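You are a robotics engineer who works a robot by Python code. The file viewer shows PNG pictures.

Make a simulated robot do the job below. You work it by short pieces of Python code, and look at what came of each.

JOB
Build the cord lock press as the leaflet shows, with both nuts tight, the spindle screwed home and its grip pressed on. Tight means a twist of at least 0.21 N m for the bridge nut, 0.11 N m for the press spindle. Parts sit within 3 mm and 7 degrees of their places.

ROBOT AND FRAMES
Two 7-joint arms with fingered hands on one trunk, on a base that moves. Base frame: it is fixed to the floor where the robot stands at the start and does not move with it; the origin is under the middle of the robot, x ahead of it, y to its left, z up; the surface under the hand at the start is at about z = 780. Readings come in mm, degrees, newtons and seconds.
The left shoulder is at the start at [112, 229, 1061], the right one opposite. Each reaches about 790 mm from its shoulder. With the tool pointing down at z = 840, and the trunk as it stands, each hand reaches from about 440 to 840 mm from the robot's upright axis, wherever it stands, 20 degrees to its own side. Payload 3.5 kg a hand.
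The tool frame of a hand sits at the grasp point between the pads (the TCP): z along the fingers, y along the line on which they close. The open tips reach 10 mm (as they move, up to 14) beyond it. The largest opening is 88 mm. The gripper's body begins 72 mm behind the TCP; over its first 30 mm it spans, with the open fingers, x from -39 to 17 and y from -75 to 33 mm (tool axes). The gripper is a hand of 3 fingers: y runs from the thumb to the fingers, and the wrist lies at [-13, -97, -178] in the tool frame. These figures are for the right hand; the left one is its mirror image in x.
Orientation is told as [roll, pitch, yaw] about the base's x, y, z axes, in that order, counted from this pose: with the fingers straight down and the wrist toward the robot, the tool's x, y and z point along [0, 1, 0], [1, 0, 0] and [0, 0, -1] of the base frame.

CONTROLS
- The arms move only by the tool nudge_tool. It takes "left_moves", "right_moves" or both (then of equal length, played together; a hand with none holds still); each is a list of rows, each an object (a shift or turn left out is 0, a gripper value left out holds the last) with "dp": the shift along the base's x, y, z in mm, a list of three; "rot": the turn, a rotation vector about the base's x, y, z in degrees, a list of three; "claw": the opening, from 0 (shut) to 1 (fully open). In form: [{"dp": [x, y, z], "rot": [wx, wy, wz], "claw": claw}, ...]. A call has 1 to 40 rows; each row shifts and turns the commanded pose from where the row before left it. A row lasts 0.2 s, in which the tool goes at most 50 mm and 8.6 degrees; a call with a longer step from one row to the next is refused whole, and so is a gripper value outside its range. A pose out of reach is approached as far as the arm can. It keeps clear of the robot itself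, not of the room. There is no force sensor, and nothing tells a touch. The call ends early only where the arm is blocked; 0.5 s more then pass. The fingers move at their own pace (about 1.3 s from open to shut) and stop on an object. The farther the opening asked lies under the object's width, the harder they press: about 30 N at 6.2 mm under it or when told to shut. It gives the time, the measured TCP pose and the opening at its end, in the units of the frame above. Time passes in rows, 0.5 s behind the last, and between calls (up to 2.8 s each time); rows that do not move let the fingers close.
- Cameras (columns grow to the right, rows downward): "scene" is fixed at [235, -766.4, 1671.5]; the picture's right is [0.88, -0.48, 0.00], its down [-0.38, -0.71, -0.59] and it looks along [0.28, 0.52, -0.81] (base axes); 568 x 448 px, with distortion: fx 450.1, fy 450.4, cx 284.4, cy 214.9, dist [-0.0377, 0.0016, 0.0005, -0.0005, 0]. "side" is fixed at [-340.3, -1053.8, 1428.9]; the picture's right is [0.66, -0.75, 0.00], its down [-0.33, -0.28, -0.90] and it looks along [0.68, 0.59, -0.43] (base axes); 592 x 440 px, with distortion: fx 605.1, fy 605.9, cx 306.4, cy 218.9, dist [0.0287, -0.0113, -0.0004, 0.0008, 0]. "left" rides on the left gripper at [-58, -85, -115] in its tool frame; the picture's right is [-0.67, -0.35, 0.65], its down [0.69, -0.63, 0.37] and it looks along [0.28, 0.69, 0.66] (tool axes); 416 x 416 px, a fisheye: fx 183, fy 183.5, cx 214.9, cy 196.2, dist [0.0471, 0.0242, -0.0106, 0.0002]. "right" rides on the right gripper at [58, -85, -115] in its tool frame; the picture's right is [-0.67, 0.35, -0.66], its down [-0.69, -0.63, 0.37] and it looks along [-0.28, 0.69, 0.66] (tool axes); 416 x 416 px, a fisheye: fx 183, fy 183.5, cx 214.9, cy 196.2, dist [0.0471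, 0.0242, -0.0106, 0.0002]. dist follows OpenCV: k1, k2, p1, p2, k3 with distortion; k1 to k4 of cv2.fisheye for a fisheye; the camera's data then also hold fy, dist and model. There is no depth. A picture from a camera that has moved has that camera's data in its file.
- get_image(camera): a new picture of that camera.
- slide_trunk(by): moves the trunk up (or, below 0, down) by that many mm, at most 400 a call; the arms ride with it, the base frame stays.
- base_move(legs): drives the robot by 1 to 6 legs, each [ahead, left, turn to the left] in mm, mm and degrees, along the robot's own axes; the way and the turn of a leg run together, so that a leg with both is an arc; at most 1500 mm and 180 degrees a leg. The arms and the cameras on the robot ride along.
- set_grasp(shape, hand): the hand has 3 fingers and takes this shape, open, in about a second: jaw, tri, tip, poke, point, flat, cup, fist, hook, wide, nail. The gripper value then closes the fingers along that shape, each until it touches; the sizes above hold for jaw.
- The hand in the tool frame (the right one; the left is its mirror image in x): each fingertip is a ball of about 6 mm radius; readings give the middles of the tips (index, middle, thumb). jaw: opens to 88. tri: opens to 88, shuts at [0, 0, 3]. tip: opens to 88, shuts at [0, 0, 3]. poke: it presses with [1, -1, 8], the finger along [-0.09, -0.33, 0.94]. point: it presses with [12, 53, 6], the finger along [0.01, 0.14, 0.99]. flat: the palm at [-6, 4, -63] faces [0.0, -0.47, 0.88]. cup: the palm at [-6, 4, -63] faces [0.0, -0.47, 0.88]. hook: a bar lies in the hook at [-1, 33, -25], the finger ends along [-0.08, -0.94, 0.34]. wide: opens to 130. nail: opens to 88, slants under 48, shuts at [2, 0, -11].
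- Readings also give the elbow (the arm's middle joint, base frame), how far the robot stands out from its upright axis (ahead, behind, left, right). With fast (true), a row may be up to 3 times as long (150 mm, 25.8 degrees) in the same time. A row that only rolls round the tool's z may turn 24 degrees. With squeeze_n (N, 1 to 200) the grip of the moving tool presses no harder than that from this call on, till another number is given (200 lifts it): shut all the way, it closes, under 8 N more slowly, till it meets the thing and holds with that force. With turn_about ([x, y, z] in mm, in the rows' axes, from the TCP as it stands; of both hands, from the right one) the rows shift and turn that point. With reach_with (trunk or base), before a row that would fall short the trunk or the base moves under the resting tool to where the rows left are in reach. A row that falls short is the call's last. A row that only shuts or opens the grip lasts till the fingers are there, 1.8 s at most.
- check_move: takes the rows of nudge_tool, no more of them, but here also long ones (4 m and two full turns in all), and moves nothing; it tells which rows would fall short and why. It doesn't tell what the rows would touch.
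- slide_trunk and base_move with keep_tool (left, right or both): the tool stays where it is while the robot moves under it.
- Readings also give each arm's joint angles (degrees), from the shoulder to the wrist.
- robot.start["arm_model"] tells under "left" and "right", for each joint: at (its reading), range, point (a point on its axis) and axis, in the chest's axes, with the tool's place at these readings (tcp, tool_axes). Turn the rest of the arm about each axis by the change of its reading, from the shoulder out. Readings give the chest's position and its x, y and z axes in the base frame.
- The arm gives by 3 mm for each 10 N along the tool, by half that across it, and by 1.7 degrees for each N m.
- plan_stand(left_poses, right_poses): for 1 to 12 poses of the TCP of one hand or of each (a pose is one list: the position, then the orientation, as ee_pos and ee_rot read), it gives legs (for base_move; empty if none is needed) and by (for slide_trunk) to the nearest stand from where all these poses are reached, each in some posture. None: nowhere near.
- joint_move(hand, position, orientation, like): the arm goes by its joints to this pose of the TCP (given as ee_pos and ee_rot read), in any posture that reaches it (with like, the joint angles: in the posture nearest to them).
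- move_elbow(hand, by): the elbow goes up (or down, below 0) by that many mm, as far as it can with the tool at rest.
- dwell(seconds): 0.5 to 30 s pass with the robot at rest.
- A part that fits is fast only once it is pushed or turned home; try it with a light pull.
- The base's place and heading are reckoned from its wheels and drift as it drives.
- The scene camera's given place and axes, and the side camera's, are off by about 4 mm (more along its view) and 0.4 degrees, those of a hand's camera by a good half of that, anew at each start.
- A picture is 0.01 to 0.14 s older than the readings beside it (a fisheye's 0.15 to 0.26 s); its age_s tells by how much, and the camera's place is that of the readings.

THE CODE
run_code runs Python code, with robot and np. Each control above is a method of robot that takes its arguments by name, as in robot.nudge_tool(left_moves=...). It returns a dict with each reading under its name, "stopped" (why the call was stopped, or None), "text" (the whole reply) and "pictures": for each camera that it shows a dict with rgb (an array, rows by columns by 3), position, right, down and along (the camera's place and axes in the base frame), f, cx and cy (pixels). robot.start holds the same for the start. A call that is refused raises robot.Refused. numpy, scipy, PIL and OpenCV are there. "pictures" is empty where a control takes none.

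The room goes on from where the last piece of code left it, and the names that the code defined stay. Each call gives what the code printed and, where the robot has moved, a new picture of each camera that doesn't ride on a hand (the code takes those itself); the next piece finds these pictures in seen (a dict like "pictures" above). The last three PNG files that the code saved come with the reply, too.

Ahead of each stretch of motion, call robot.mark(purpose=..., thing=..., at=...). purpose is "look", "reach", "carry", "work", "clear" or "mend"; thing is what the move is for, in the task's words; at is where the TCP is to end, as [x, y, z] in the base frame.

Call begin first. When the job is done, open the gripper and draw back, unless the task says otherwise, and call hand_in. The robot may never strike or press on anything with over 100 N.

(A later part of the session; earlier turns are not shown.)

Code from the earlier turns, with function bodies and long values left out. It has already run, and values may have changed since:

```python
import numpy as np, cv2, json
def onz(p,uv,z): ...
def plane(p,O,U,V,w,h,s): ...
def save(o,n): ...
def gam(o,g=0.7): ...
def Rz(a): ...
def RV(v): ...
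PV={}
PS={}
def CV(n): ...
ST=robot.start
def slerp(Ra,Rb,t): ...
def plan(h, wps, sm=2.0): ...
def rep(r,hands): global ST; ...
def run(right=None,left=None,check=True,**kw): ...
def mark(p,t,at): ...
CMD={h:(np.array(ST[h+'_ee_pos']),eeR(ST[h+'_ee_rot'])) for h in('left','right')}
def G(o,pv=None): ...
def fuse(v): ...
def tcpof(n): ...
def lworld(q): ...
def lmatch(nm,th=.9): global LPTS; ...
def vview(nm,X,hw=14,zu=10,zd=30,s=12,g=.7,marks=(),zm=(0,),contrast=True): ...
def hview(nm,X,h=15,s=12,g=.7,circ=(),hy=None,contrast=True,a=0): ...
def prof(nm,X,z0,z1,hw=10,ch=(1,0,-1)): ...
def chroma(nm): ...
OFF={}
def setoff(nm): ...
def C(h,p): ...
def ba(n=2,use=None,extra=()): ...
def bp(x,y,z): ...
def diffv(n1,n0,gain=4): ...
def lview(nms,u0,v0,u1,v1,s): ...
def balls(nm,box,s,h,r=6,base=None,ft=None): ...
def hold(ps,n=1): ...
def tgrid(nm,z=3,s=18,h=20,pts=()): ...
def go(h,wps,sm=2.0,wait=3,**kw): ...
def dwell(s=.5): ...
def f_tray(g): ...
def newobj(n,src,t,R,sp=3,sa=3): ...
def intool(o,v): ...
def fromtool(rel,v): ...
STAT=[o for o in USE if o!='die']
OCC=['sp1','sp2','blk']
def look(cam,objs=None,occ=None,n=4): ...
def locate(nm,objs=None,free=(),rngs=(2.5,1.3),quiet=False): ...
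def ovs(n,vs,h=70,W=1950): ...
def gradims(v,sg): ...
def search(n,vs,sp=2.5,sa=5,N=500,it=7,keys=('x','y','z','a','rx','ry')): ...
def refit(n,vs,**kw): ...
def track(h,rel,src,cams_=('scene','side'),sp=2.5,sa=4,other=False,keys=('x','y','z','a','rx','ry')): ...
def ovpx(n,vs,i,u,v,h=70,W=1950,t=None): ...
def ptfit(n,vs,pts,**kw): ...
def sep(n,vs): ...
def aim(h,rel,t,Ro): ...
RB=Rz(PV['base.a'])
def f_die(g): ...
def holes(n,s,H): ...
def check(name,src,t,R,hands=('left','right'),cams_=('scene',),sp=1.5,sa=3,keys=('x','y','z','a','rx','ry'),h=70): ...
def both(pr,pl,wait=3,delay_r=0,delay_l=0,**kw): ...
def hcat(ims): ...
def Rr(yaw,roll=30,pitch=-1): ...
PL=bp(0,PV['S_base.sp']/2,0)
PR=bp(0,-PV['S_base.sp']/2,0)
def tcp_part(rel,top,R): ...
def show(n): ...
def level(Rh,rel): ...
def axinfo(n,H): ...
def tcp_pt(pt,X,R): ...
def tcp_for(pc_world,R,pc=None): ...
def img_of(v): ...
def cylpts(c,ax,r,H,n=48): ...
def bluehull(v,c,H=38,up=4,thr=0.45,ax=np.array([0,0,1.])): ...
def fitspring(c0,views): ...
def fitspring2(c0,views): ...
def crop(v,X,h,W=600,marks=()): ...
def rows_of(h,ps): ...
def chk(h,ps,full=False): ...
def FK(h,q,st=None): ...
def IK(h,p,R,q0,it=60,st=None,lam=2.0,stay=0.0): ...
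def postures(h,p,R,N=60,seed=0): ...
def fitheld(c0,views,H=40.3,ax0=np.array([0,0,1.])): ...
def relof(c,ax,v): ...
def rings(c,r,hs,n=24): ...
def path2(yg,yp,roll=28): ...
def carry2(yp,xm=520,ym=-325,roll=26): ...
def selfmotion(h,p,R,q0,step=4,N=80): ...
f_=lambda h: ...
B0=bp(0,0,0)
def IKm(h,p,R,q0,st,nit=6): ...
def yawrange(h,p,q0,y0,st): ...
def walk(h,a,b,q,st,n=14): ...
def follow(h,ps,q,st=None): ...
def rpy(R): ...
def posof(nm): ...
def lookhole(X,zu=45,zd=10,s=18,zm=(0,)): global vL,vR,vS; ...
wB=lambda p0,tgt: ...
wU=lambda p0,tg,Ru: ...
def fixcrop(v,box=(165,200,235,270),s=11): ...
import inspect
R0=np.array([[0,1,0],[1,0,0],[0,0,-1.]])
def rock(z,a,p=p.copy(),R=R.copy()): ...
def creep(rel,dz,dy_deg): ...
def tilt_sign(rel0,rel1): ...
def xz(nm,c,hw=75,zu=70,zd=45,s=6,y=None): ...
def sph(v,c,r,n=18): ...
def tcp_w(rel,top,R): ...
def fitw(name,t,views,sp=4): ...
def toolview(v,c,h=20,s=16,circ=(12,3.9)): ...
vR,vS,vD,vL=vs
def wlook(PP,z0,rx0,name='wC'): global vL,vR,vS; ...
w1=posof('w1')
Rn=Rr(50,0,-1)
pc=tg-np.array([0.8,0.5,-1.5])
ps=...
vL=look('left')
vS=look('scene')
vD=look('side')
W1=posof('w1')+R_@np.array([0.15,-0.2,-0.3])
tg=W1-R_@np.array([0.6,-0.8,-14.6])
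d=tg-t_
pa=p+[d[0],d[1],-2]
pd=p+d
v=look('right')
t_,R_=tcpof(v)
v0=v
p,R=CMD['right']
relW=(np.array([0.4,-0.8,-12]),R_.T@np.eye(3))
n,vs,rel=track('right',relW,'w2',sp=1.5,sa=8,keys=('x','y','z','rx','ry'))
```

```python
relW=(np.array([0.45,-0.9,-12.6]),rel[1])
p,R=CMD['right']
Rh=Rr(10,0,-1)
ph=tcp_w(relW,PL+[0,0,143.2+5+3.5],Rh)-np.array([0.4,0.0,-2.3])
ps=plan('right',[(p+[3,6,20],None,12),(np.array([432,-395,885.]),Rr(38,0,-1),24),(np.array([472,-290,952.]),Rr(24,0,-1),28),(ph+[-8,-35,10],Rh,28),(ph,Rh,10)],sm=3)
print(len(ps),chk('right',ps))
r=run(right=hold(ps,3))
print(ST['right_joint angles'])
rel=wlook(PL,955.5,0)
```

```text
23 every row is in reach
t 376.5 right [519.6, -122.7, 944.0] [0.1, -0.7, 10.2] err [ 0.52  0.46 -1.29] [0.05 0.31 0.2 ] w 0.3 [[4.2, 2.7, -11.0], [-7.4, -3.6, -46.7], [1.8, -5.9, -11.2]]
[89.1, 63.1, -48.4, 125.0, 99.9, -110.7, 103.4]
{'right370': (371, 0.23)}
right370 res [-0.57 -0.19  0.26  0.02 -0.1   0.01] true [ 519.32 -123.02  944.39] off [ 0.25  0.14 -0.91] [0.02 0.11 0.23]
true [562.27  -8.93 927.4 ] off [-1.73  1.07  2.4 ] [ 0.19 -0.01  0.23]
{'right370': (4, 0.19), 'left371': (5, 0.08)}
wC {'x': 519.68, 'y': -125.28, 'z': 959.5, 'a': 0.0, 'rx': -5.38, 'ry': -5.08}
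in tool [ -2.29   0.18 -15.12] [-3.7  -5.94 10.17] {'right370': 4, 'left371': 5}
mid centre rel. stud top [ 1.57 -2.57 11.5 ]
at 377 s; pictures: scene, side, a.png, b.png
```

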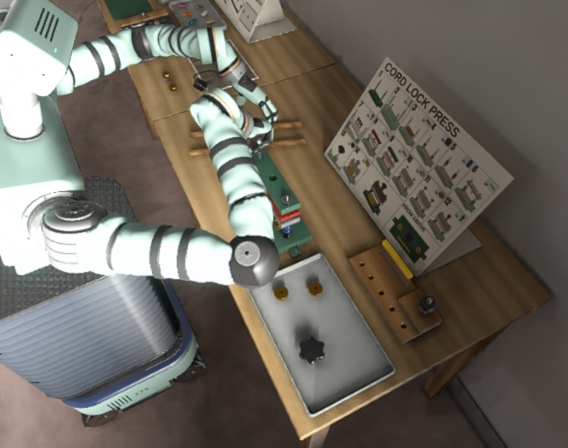

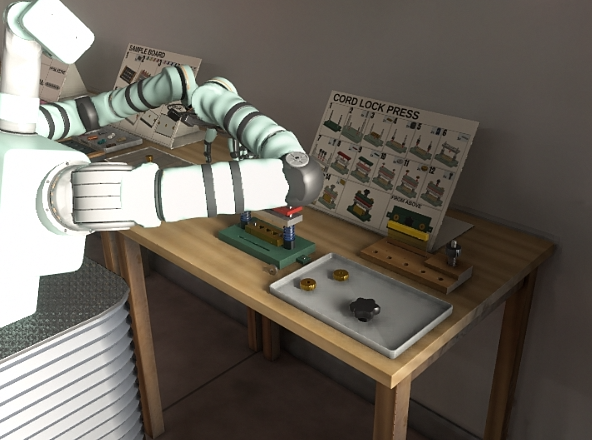

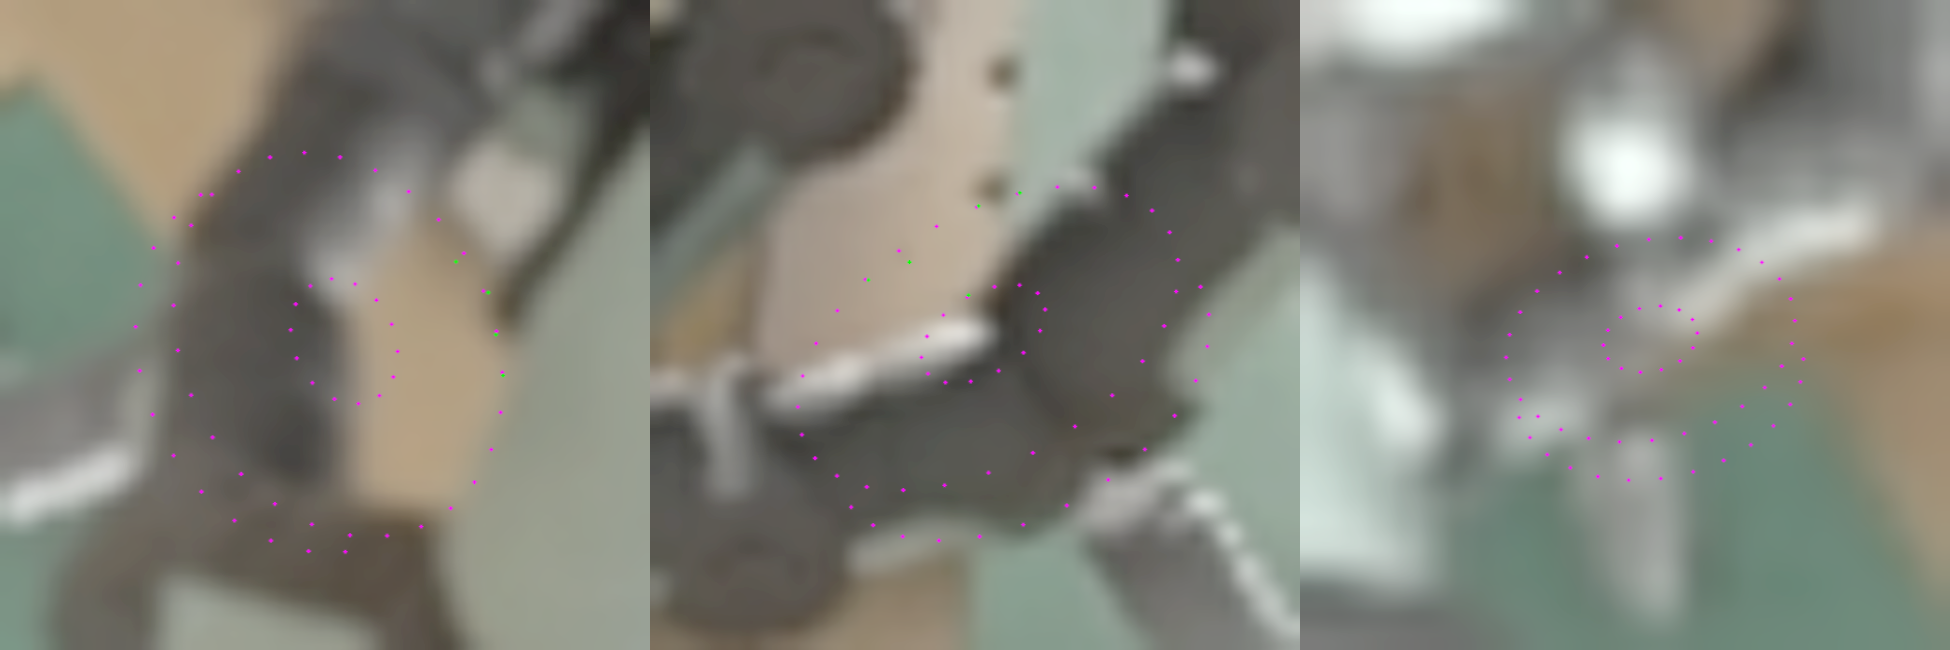

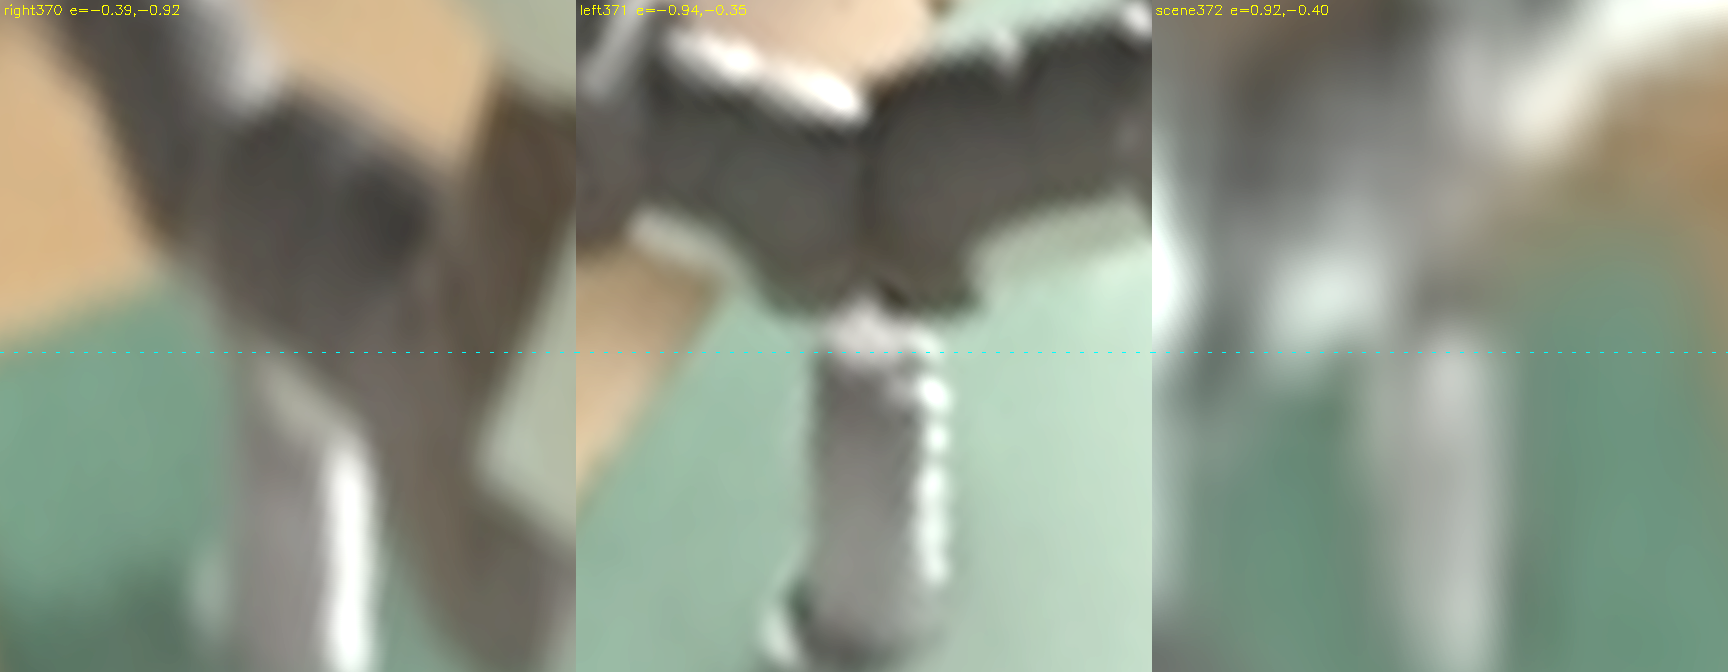

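```python
vD=look('side')
X=np.array(onz(CV(vD),(271,269),788.3)).ravel(); print(X)
save(hcat([gam(crop(w,X,50,490),.7) for w in (vR,vS,vD,vL)]),'a.png')
save(hcat([hview(w,X,h=40,s=8,circ=[12,3.9]) for w in (vR,vD,vL)]),'b.png')
```

```text
[ 435.94 -281.58  788.3 ]
at 377 s; pictures: a.png, b.png
```

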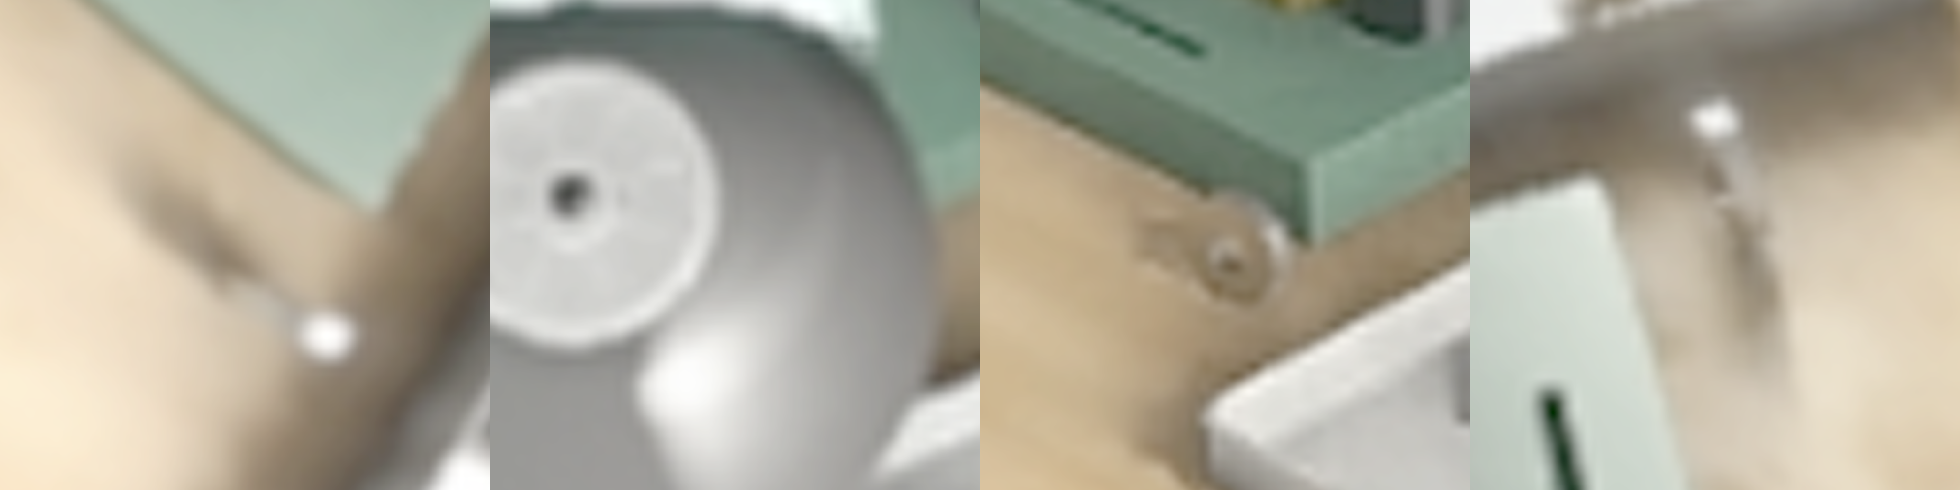

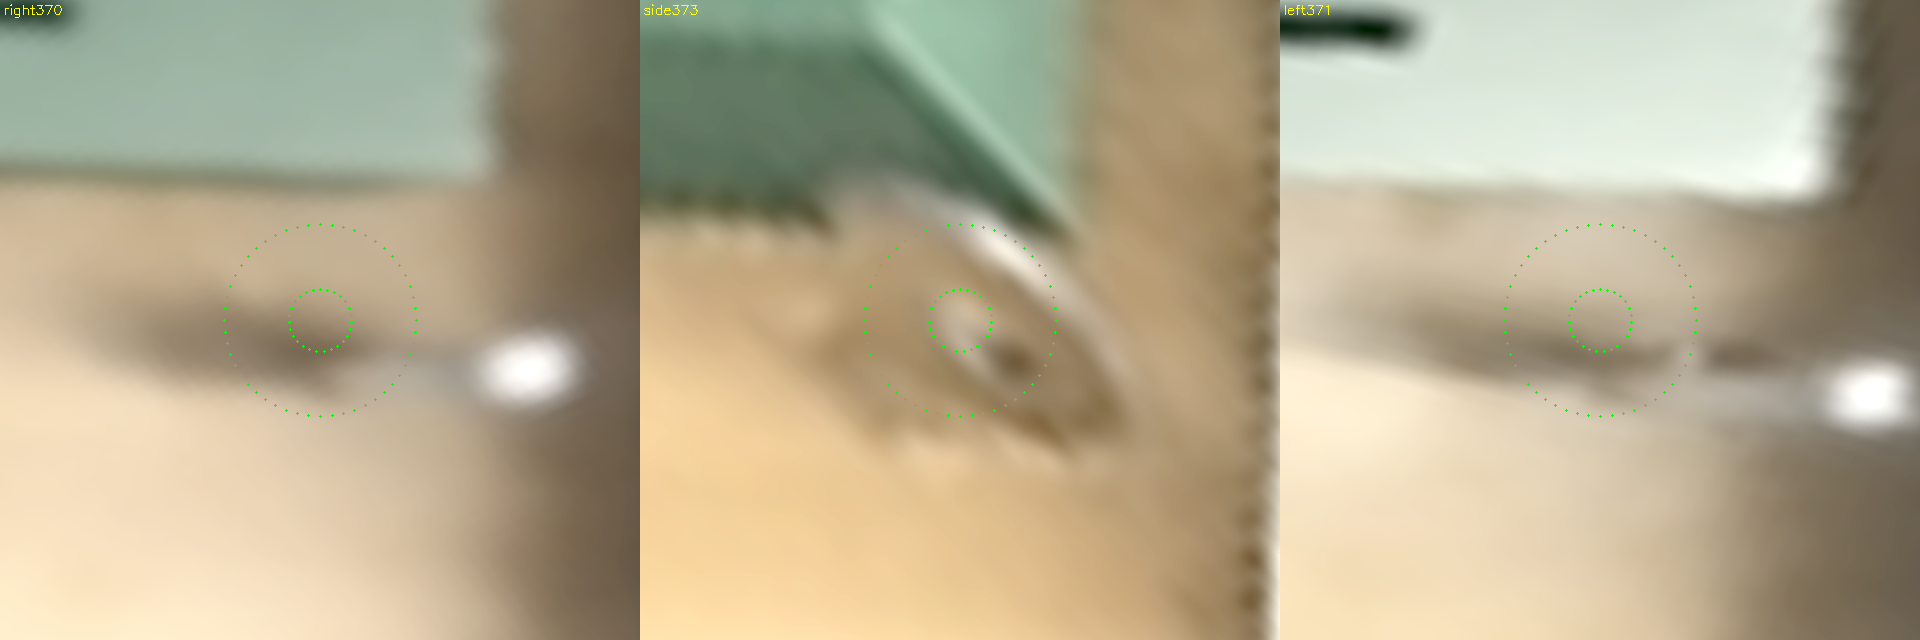

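```python
print(G('w2'))
for k in [k for k in PV if k.startswith('w2.') or k.startswith('w.') or k.startswith('wash')]: print(k,PV[k],PS[k])
c=np.array([429,-291,795.3])
def yz(nm,c,a=0,h=22,s=14):
    q=CV(nm);e=Rz(a)@np.array([0,-1.,0]); o=plane(q,c-e*h+[0,0,h],e,[0,0,-1],2*h,2*h,s); o=gam(o,.8).copy()
    for r_ in (12,3.9):
        for t in np.linspace(0,2*np.pi,40,endpoint=False): cv2.circle(o,(int((h+r_*np.sin(t))*s),int((h+r_*np.cos(t))*s)),1,(0,255,0),-1)
    return o
vD2=look('side')
save(hcat([yz(vD,c-[2.5,0,0]),vview(vR,c,hw=22,zu=22,zd=22,s=14),vview(vL,c,hw=22,zu=22,zd=22,s=14)]),'a.png')
```

```text
{'x': np.float64(513.0476662144958), 'y': np.float64(-359.8368051321948), 'z': np.float64(792.2709040500815)}
w2.x 513.0476662144958 5.0
w2.y -359.8368051321948 5.0
w2.z 792.2709040500815 5.0
('np', 'array', 'Rz', 'get', 'RV') (None, 'x', 'y', 'z', 'a', 0, 'rx', 'ry')
at 377 s; pictures: a.png
```

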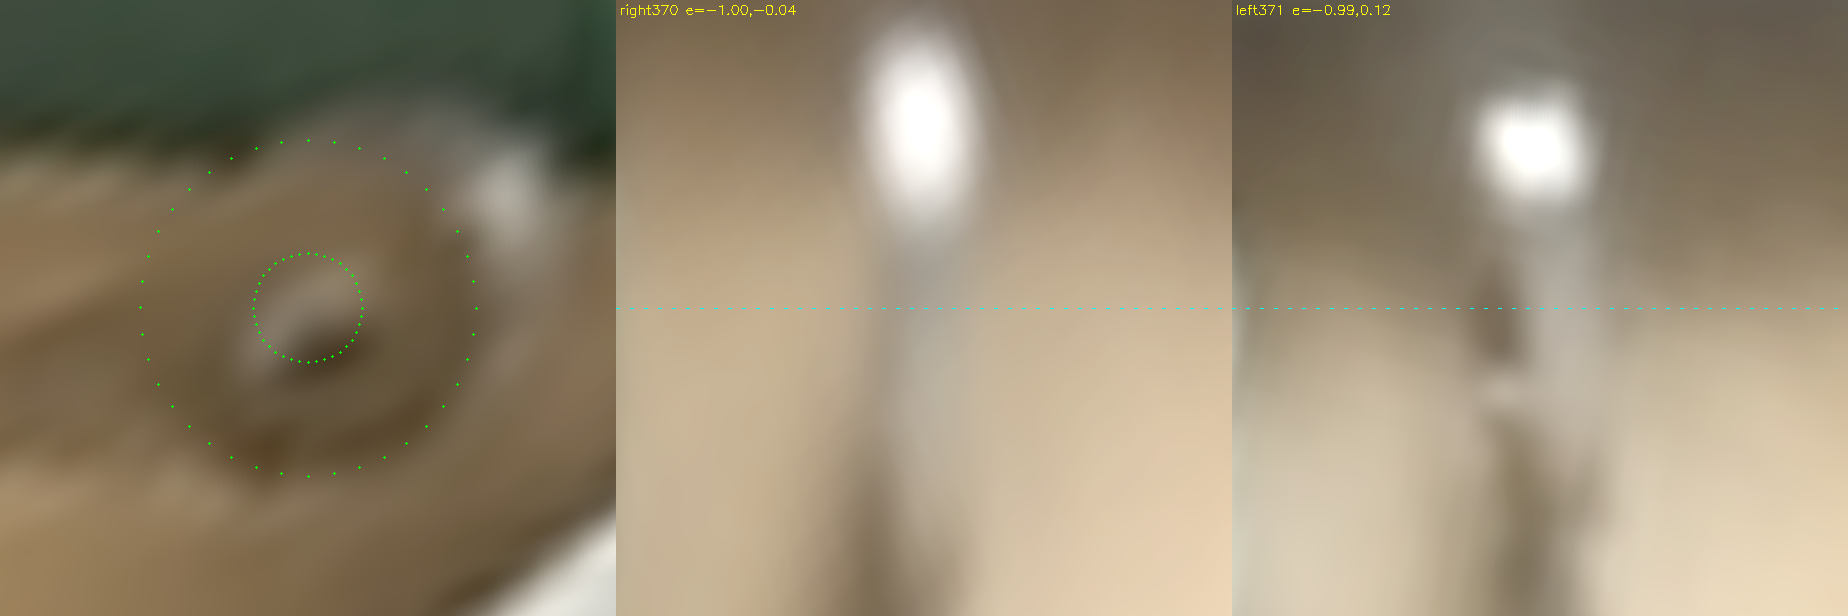

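```python
WS=np.array([428.8,-290.8,795.2])
Rk=Rr(5.5,15,0)
pk=WS-Rk@np.array([0.3,-0.5,0+8.5])
print(pk)
for yw,pt in ((10,-72),(20,-72),(30,-72),(20,-80)):
    Rq=Rz(yw)@RV([0,pt,0])@R0
    pq=PL+[0,0,143.2]-Rq@np.array([0.3,-0.5,8.5])
    wp=[(np.array([490,-150,965.]),None),(np.array([415,-280,900.]),Rk),(pk+[0,0,30],Rk),(pk,Rk),(pk+[-5,0,50],Rk),(np.array([440,-230,920.]),slerp(Rk,Rq,.5)),(pq+[-15,-8,20],Rq),(pq,Rq),(pq+[0,0,-5],Rq)]
    ps=[];Rl=CMD['right'][1]
    for p_,R_1 in wp:
        Rl=R_1 if R_1 is not None else Rl; ps.append([p_,Rl,None])
    print(yw,pt,chk('right',ps))
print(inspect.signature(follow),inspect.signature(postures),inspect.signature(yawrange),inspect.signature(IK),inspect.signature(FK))
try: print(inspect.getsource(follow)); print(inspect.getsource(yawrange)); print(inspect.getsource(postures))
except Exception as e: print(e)
```

```text
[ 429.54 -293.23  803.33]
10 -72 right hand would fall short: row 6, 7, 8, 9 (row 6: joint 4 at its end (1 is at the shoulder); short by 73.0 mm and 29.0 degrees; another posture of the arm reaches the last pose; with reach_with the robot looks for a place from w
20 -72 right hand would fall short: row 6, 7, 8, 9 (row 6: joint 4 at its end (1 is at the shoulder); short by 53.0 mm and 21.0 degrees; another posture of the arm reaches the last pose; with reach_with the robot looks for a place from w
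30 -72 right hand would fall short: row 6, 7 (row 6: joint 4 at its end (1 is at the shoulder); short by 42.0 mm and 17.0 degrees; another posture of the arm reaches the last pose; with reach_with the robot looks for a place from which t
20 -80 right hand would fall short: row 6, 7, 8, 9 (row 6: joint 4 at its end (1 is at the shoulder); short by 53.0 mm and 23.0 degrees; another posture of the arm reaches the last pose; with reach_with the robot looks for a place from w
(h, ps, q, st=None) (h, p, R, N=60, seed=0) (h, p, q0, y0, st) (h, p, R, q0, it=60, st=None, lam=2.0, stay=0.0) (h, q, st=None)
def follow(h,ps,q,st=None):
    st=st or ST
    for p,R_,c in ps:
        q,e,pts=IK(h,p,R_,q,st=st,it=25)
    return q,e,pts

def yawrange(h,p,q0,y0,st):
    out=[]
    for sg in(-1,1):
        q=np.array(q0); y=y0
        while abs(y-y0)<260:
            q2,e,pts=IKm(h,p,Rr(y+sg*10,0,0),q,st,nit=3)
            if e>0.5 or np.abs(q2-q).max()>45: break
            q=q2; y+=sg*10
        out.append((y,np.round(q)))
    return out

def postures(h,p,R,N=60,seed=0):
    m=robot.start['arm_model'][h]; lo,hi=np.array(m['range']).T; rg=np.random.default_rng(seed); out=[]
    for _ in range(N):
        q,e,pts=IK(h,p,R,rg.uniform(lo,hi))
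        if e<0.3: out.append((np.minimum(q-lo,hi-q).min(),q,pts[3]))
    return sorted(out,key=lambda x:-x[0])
at 377 s; pictures: scene, side
```

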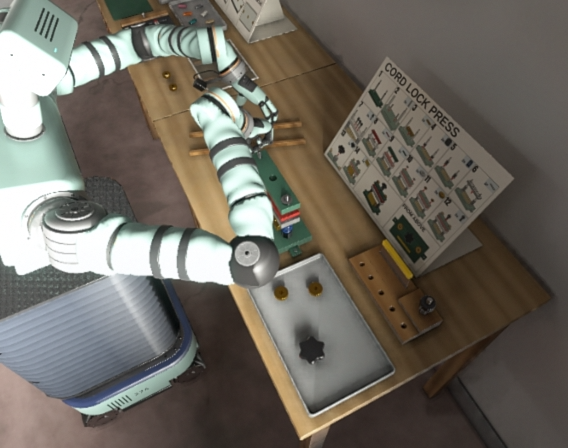

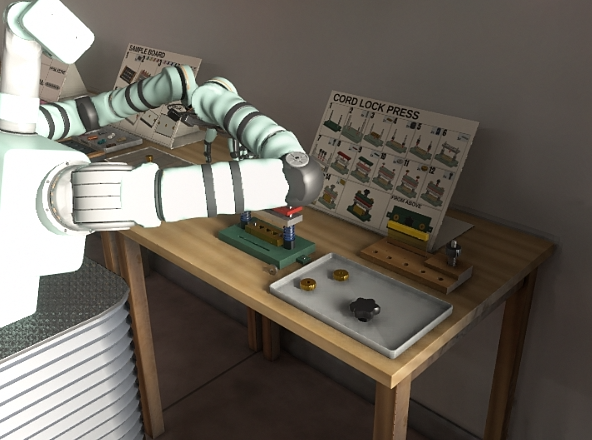

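```python
HS=[((0.5,6,0),5),((2,18,-12),6),((5,35,-30),7),((12,45,-60),10),((-8,15,-25),6),((-10,33,-28),7),((-13,45,-60),10),
    ((0,-7,-1),5),((0,-14,-16),7),((-2,-25,-38),10),((-5,-33,-60),18),((-8,-45,-85),25),((-13,-60,-125),42),((-13,-97,-178),48),((61,-92,-122),17)]
HS+=[((x,y,z),2) for x in(-37,15) for y in(-73,-20,31) for z in(-74,-100)]
def boxd(q,lo,hi): return np.linalg.norm(np.maximum(np.maximum(np.array(lo)-q,q-np.array(hi)),0))
def clear(p,R,skip=0,extra=()):
    best=(1e9,None)
    for i,(c,r_) in enumerate(HS):
        X=p+R@np.array(c,float); q=RB.T@(X-B0)
        ds={'plates':boxd(q,(-22,-88,0),(22,88,125)),'base':boxd(q,(-62,-101,-20),(45,101,0)),'table':X[2]-783.3,
            'studR':boxd(q,(-12,-82,125),(12,-58,143))}
        for nm_,lo,hi in extra: ds[nm_]=boxd(q,lo,hi)
        for k_,d_ in ds.items():
            if i>=skip and d_-r_<best[0]: best=(round(d_-r_,1),k_,c)
    return best
m_=robot.start['arm_model']['right']; print(np.array(m_['range']))
q0=np.array(ST['right_joint angles'])
def simpath(ps,q):
    out=[]
    for p_,R_1,c_ in ps:
        q,e,pts=IK('right',p_,R_1,q,st=ST,it=25); out.append((q.copy(),e,pts))
    return out
for yw,pt in ((25,-72),(30,-72),(35,-72),(40,-72),(30,-65),(35,-65)):
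    Rq=Rz(yw)@RV([0,pt,0])@R0
    pq=PL+[0,0,143.2-2]-Rq@np.array([0.3,-0.5,8.5])
    ps_=postures('right',pq,Rq,N=30)
    print(yw,pt,clear(pq,Rq),[(round(a_,0),np.round(b_),np.round(c_)) for a_,b_,c_ in ps_[:2]])
```

```text
[[ -66.  170.]
 [ -23.  147.]
 [-147.  147.]
 [   2.  144.]
 [-164.  164.]
 [-164.  164.]
 [-172.  172.]]
25 -72 (np.float64(4.2), 'plates', (0, -14, -16)) [(np.float64(6.0), array([  15.,   -4.,    2.,  138., -147.,   40.,  135.]), array([ 115., -216.,  727.])), (np.float64(6.0), array([ 17.,  25., -11., 138.,   6., -26.,  33.]), array([ 137., -355.,  752.]))]
30 -72 (np.float64(4.0), 'plates', (0, -14, -16)) [(np.float64(8.0), array([  16.,    6.,    2.,  136., -140.,   37.,  140.]), array([ 125., -264.,  728.])), (np.float64(8.0), array([ 16.,  22.,  -5., 136.,  34., -24.,   6.]), array([ 135., -344.,  747.]))]
35 -72 (np.float64(3.9), 'plates', (0, -14, -16)) [(np.float64(10.0), array([ 17.,  23.,  -3., 134.,  56., -25., -10.]), array([ 139., -349.,  750.])), (np.float64(10.0), array([  17.,   16.,    1.,  134., -131.,   32.,  145.]), array([ 135., -316.,  738.]))]
40 -72 (np.float64(3.9), 'plates', (0, -14, -16)) [(np.float64(12.0), array([  18.,   28.,   -2.,  132., -120.,   23.,  148.]), array([ 147., -371.,  761.])), (np.float64(12.0), array([ 20.,  44., -11., 132.,  17.,  -8.,  34.]), array([ 161., -436.,  808.]))]
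30 -65 (np.float64(7.4), 'plates', (0, -14, -16)) [(np.float64(5.0), array([  19.,   18.,   -2.,  139., -159.,   42.,  165.]), array([ 149., -322.,  742.])), (np.float64(5.0), array([  19.,   12.,    1.,  139., -155.,   46.,  155.]), array([ 146., -292.,  734.]))]
35 -65 (np.float64(7.3), 'plates', (0, -14, -16)) [(np.float64(7.0), array([ 20.,  31.,  -4., 137.,  43., -33.,  14.]), array([ 159., -383.,  769.])), (np.float64(7.0), array([  20.,   15.,    4.,  137., -144.,   46.,  150.]), array([ 153., -307.,  738.]))]
at 377 s; pictures: none, as the robot has not moved
```

```python
def planfrom(h,start,wps,sm=2):
    c=CMD[h]; CMD[h]=start
    try: return plan(h,wps,sm)
    finally: CMD[h]=c
Rq=Rz(35)@RV([0,-70,0])@R0
pq=PL+[0,0,143.2+8]-Rq@np.array([0.3,-0.5,8.5])
A1=plan('right',[(np.array([505,-135,960.]),None,12),(np.array([440,-240,935.]),Rr(8,10,0),45),(np.array([420,-290,880.]),Rk,35)])
A2=planfrom('right',(A1[-1][0],Rk),[(pk+[-2,0,40],Rk,20),(pk,Rk,12)])
carry=[(pk+[0,-3,28],Rk,12),(np.array([458,-335,900.]),Rr(28,5,-18),28),(np.array([482,-305,975.]),Rr(42,0,-48),28),(np.array([500,-190,975.]),Rr(37,0,-68),30),(pq,Rq,18)]
A3=planfrom('right',(pk,Rk),carry,3)
print(len(A1),len(A2),len(A3))
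allp=A1+A2+A3
sp_=simpath(allp,q0)
for i,((p_,R_1,c_),(q,e,pts)) in enumerate(zip(allp,sp_)):
    if i%2==0: print(i,np.round(p_),np.round(q),round(e,1),clear(p_,R_1))
print(chk('right',allp[::2]+[allp[-1],[pq-[0,0,10],Rq,None]]))
```

```text
9 8 22
0 [ 517. -125.  947.] [  88.   64.  -48.  125.  100. -110.  103.] 0.0 (np.float64(13.6), 'plates', (0.5, 6, 0))
2 [ 500. -144.  955.] [  87.   69.  -45.  129.  103. -108.  102.] 0.0 (np.float64(21.6), 'plates', (0.5, 6, 0))
4 [ 459. -210.  942.] [ 66.  89. -29. 138. 102. -88.  90.] 0.0 (np.float64(24.1), 'plates', (2, 18, -12))
6 [ 429. -267.  905.] [ 38. 123. -24. 140.  93. -37.  70.] 0.1 (np.float64(19.6), 'plates', (-10, 33, -28))
8 [ 420. -290.  880.] [ 39. 127. -36. 141.  86. -24.  66.] 0.0 (np.float64(19.6), 'plates', (12, 45, -60))
10 [ 423. -291.  864.] [ 38. 123. -37. 140.  79. -26.  71.] 0.0 (np.float64(14.6), 'plates', (12, 45, -60))
12 [ 428. -293.  835.] [ 36. 117. -39. 139.  69. -28.  77.] 0.0 (np.float64(11.7), 'plates', (12, 45, -60))
14 [ 429. -293.  813.] [ 35. 112. -41. 138.  62. -30.  81.] 0.2 (np.float64(10.8), 'plates', (12, 45, -60))
16 [ 430. -293.  803.] [ 34. 110. -42. 137.  60. -30.  82.] 0.0 (np.float64(5.9), 'base', (2, 18, -12))
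18 [ 430. -294.  811.] [ 35. 112. -41. 137.  62. -30.  81.] 0.0 (np.float64(11.0), 'plates', (12, 45, -60))
20 [ 433. -300.  833.] [ 36. 117. -41. 137.  66. -24.  74.] 0.0 (np.float64(13.1), 'plates', (12, 45, -60))
22 [ 443. -315.  865.] [ 32. 126. -39. 135.  69.  -6.  55.] 0.1 (np.float64(19.5), 'plates', (12, 45, -60))
24 [ 457. -328.  898.] [ 24. 135. -38. 130.  63.  18.  42.] 0.0 (np.float64(33.2), 'plates', (5, 35, -30))
26 [ 468. -322.  932.] [ 33. 132. -46. 129.  59.  30.  32.] 0.0 (np.float64(38.9), 'plates', (0.5, 6, 0))
28 [ 479. -304.  962.] [ 41. 128. -52. 129.  60.  40.  20.] 0.0 (np.float64(33.5), 'studR', (0.5, 6, 0))
30 [ 488. -264.  975.] [ 47. 119. -55. 133.  74.  43.  -2.] 0.0 (np.float64(22.8), 'studR', (0, -7, -1))
32 [ 497. -210.  974.] [ 49. 106. -55. 138.  92.  47. -32.] 0.0 (np.float64(33.5), 'studR', (0, -14, -16))
34 [ 504. -168.  969.] [ 50.  93. -55. 139. 101.  51. -52.] 0.0 (np.float64(26.4), 'plates', (0, -14, -16))
36 [ 510. -139.  961.] [ 52.  84. -57. 138. 106.  52. -64.] 0.0 (np.float64(18.0), 'plates', (0, -14, -16))
38 [ 512. -128.  958.] [ 53.  81. -58. 138. 107.  53. -68.] 0.0 (np.float64(14.9), 'plates', (0, -14, -16))
every row is in reach
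at 377 s; pictures: scene, side
```

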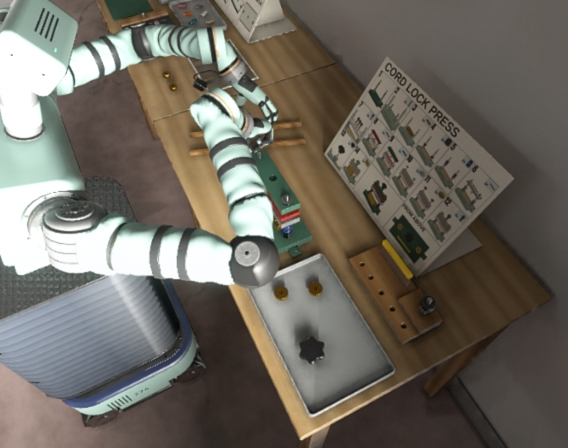

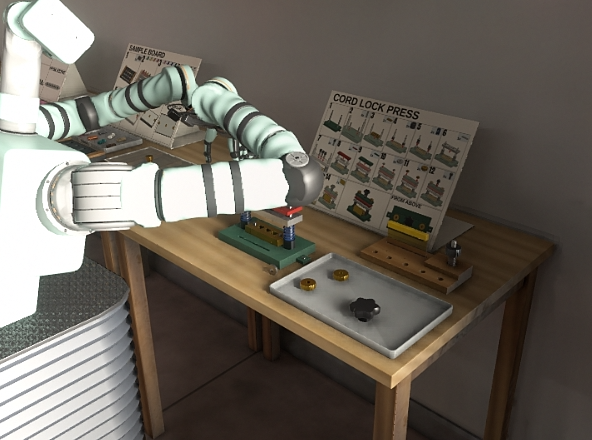

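```python
Rk=Rr(5.5,22,0)
pk=WS-Rk@np.array([0.3,-0.5,8.5])
mark('mend','washer',list(pk))
A1=plan('right',[(np.array([508,-135,962.]),None,12),(np.array([455,-245,945.]),Rr(12,12,0),42),(np.array([422,-312,880.]),Rk,35)])
print(chk('right',A1+[[pk,Rk,None]]))
r=run(right=hold(A1,1))
r=robot.set_grasp(shape='tip',hand='right'); rep(r,['right'])
p,R=CMD['right']
r=go('right',[(p+[0,0,-6],None,3,0.18),(pk+[-2,-4,40],Rk,14),(pk+[0,0,18],Rk,10)])
print(ST['right_joint angles'])
vR=look('right'); locate(vR); vL=look('left'); locate(vL,quiet=True); vS=look('scene'); vD=look('side')
save(hcat([gam(crop(w,WS+[0,0,8],35,490),.7) for w in (vR,vS,vD,vL)]),'a.png')
save(hcat([yz(vR,WS-Rz(5.5)@[2.5,0,0],5.5),yz(vD,WS-Rz(5.5)@[2.5,0,0],5.5),vview(vL,WS,hw=22,zu=36,zd=8,s=14)]),'b.png')
```

```text
every row is in reach
t 379.2 right [423.2, -311.3, 879.9] [22.1, -0.2, 5.7] err [ 1.2  0.7 -0.1] [ 0.12 -0.19  0.2 ] w 0.3 [[4.2, 2.7, -11.0], [-6.9, -2.7, -47.8], [1.8, -5.9, -11.2]]
t 380.1 right [423.1, -311.1, 880.0] [22.0, -0.1, 5.7] err [1.1 0.9 0. ] [ 0.01 -0.1   0.2 ] w 76.3 [[0.2, 45.6, 3.9], [-7.1, -3.5, -41.9], [1.0, -48.1, 2.3]]
t 384.7 right [431.2, -295.0, 818.6] [22.0, -0.1, 5.7] err [ 1.57 -0.8  -2.37] [ 0.01 -0.1   0.2 ] w 14.7 [[-0.2, 13.8, 4.0], [-6.5, -3.2, -39.0], [-0.5, -14.7, 3.1]]
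[24.4, 116.9, -33.5, 135.0, 67.5, -15.8, 73.2]
{'right375': (282, 0.18)}
right375 res [ 0.98  2.19  0.4   0.09 -0.1  -0.02] true [ 432.13 -292.12  819.56] off [ 2.5   2.08 -1.41] [ 0.18 -0.21  0.16]
true [562.28  -9.71 927.11] off [-1.72  0.29  2.11] [ 0.22 -0.06  0.24]
at 385 s; pictures: scene, side, a.png, b.png
```

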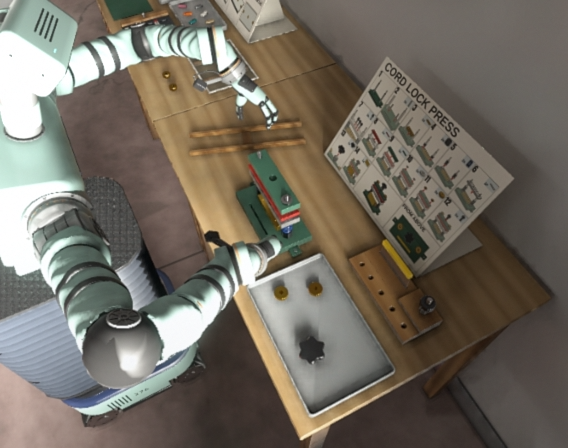

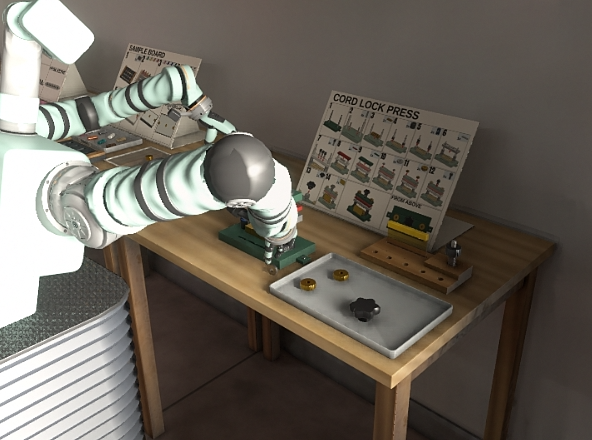

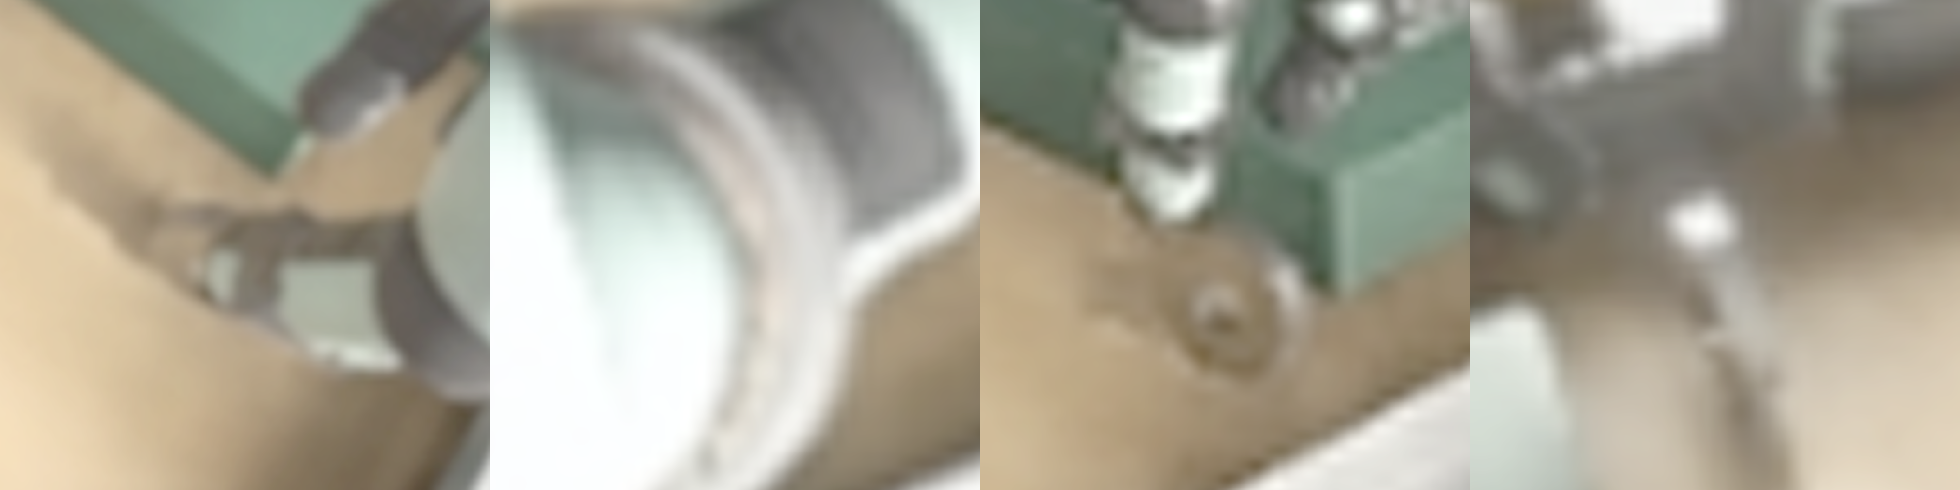

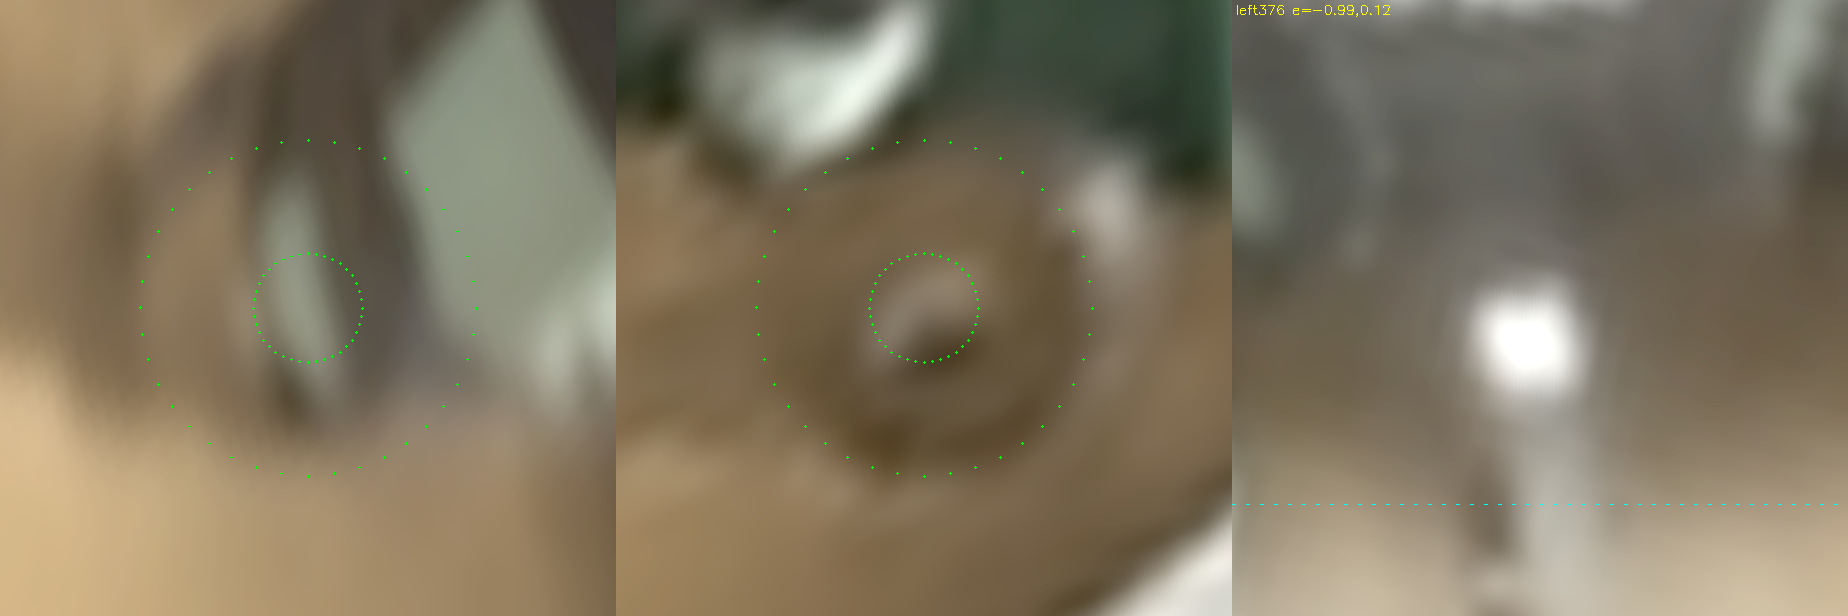

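```python
t_,R_=tcpof(vR); ft=np.array(ST['right_fingertips'])
ims=[]
for w in (vL,vD,vR):
    mk=[]
    for c in (ft[0],ft[2]): mk+=sph(w,t_+R_@(c+[0,0,-3]),4.5)
    mk+=[WS+Rz(5.5)@np.array([s_,12*np.sin(a),12*np.cos(a)]) for s_ in(-2.5,2.5) for a in np.linspace(0,6.28,24)]
    im=crop(w,WS+[0,0,18],32,660,marks=mk)
    ims.append(gam(im,.6))
save(hcat(ims),'a.png')
```

```text
at 385 s; pictures: a.png
```

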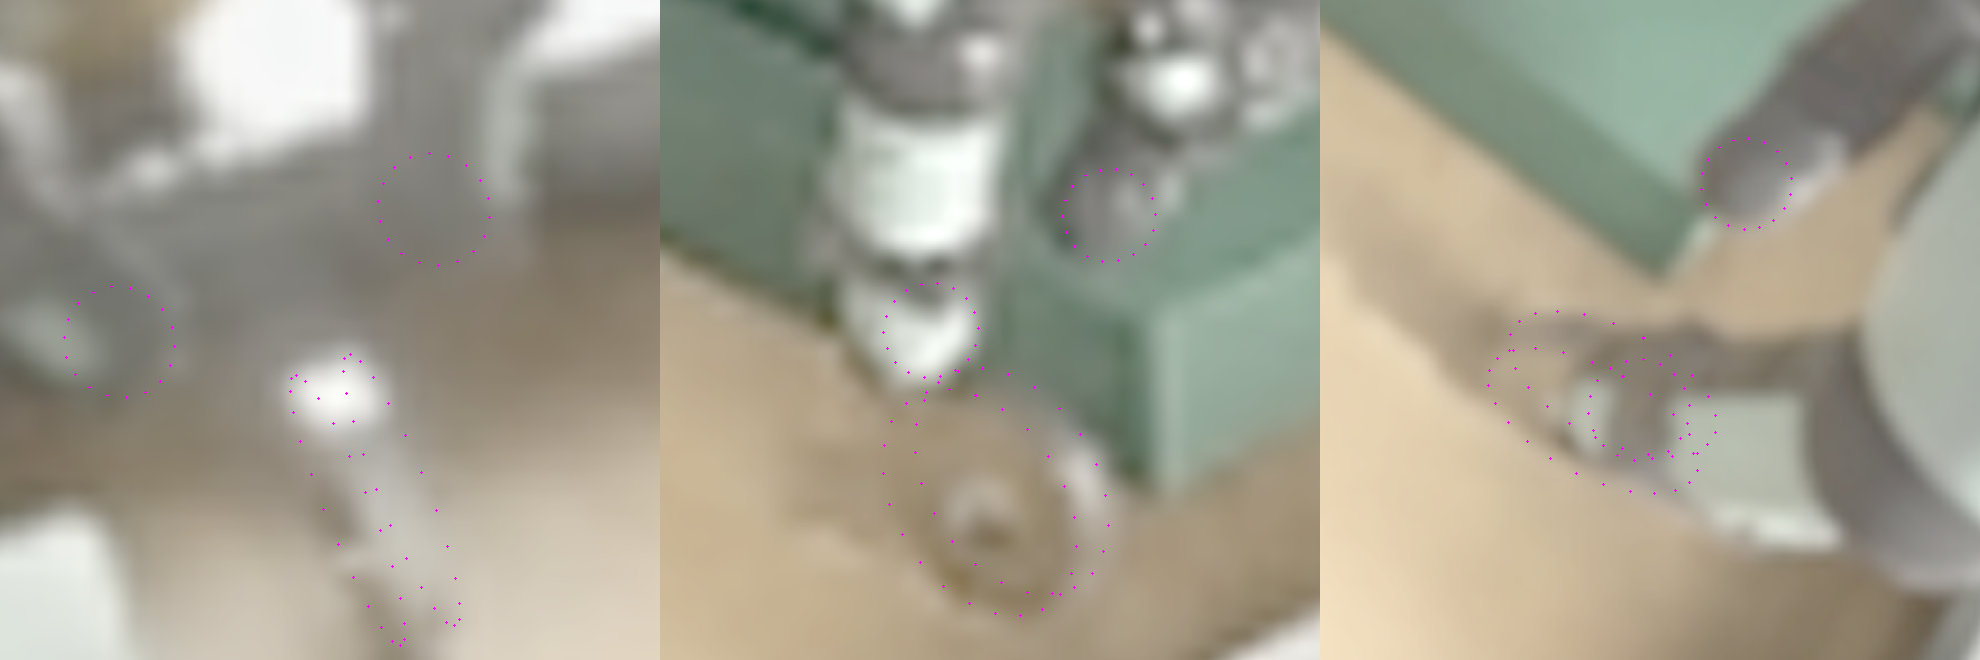

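```python
pk=WS-Rk@np.array([0.0,-1.0,8.6])
pc=pk-OFF['right'][0]; Rc=OFF['right'][1].T@Rk
r=go('right',[(pc+[0,-1,8],Rc,5),(pc,Rc,3)],sm=1)
vR=look('right'); locate(vR); vL=look('left'); locate(vL,quiet=True); vD=look('side')
t_,R_=tcpof(vR); ft=np.array(ST['right_fingertips']); print(R_.T@(WS-t_))
def tipsview(ws,c,extra=(),h=25,W=660):
    ims=[]
    for w in ws:
        mk=list(extra)
        for c_ in (ft[0],ft[2]): mk+=sph(w,t_+R_@(c_+[0,0,-3]),4.5)
        ims.append(gam(crop(w,c,h,W,marks=mk),.6))
    return hcat(ims)
ring=[WS+Rz(5.5)@np.array([s_,12*np.sin(a),12*np.cos(a)]) for s_ in(-2.5,2.5) for a in np.linspace(0,6.28,24)]
save(tipsview((vL,vD,vR),WS+[0,0,6],ring),'a.png')
```

```text
t 386.5 right [427.4, -295.9, 804.6] [21.9, 0.2, 5.5] err [-0.2   0.09  0.02] [ 0.06 -0.02  0.16] w 14.7 [[-0.2, 13.8, 4.0], [-6.5, -3.2, -39.0], [-0.5, -14.7, 3.1]]
{'right379': (247, 0.18)}
right379 res [ 0.35  1.42 -1.15  0.06 -0.05 -0.07] true [ 428.56 -293.61  803.24] off [ 0.96  2.38 -1.34] [ 0.17 -0.08  0.08]
true [562.29  -9.62 927.16] off [-1.71  0.38  2.16] [ 0.22 -0.05  0.24]
[-0.44  0.52  8.49]
at 387 s; pictures: scene, side, a.png
```

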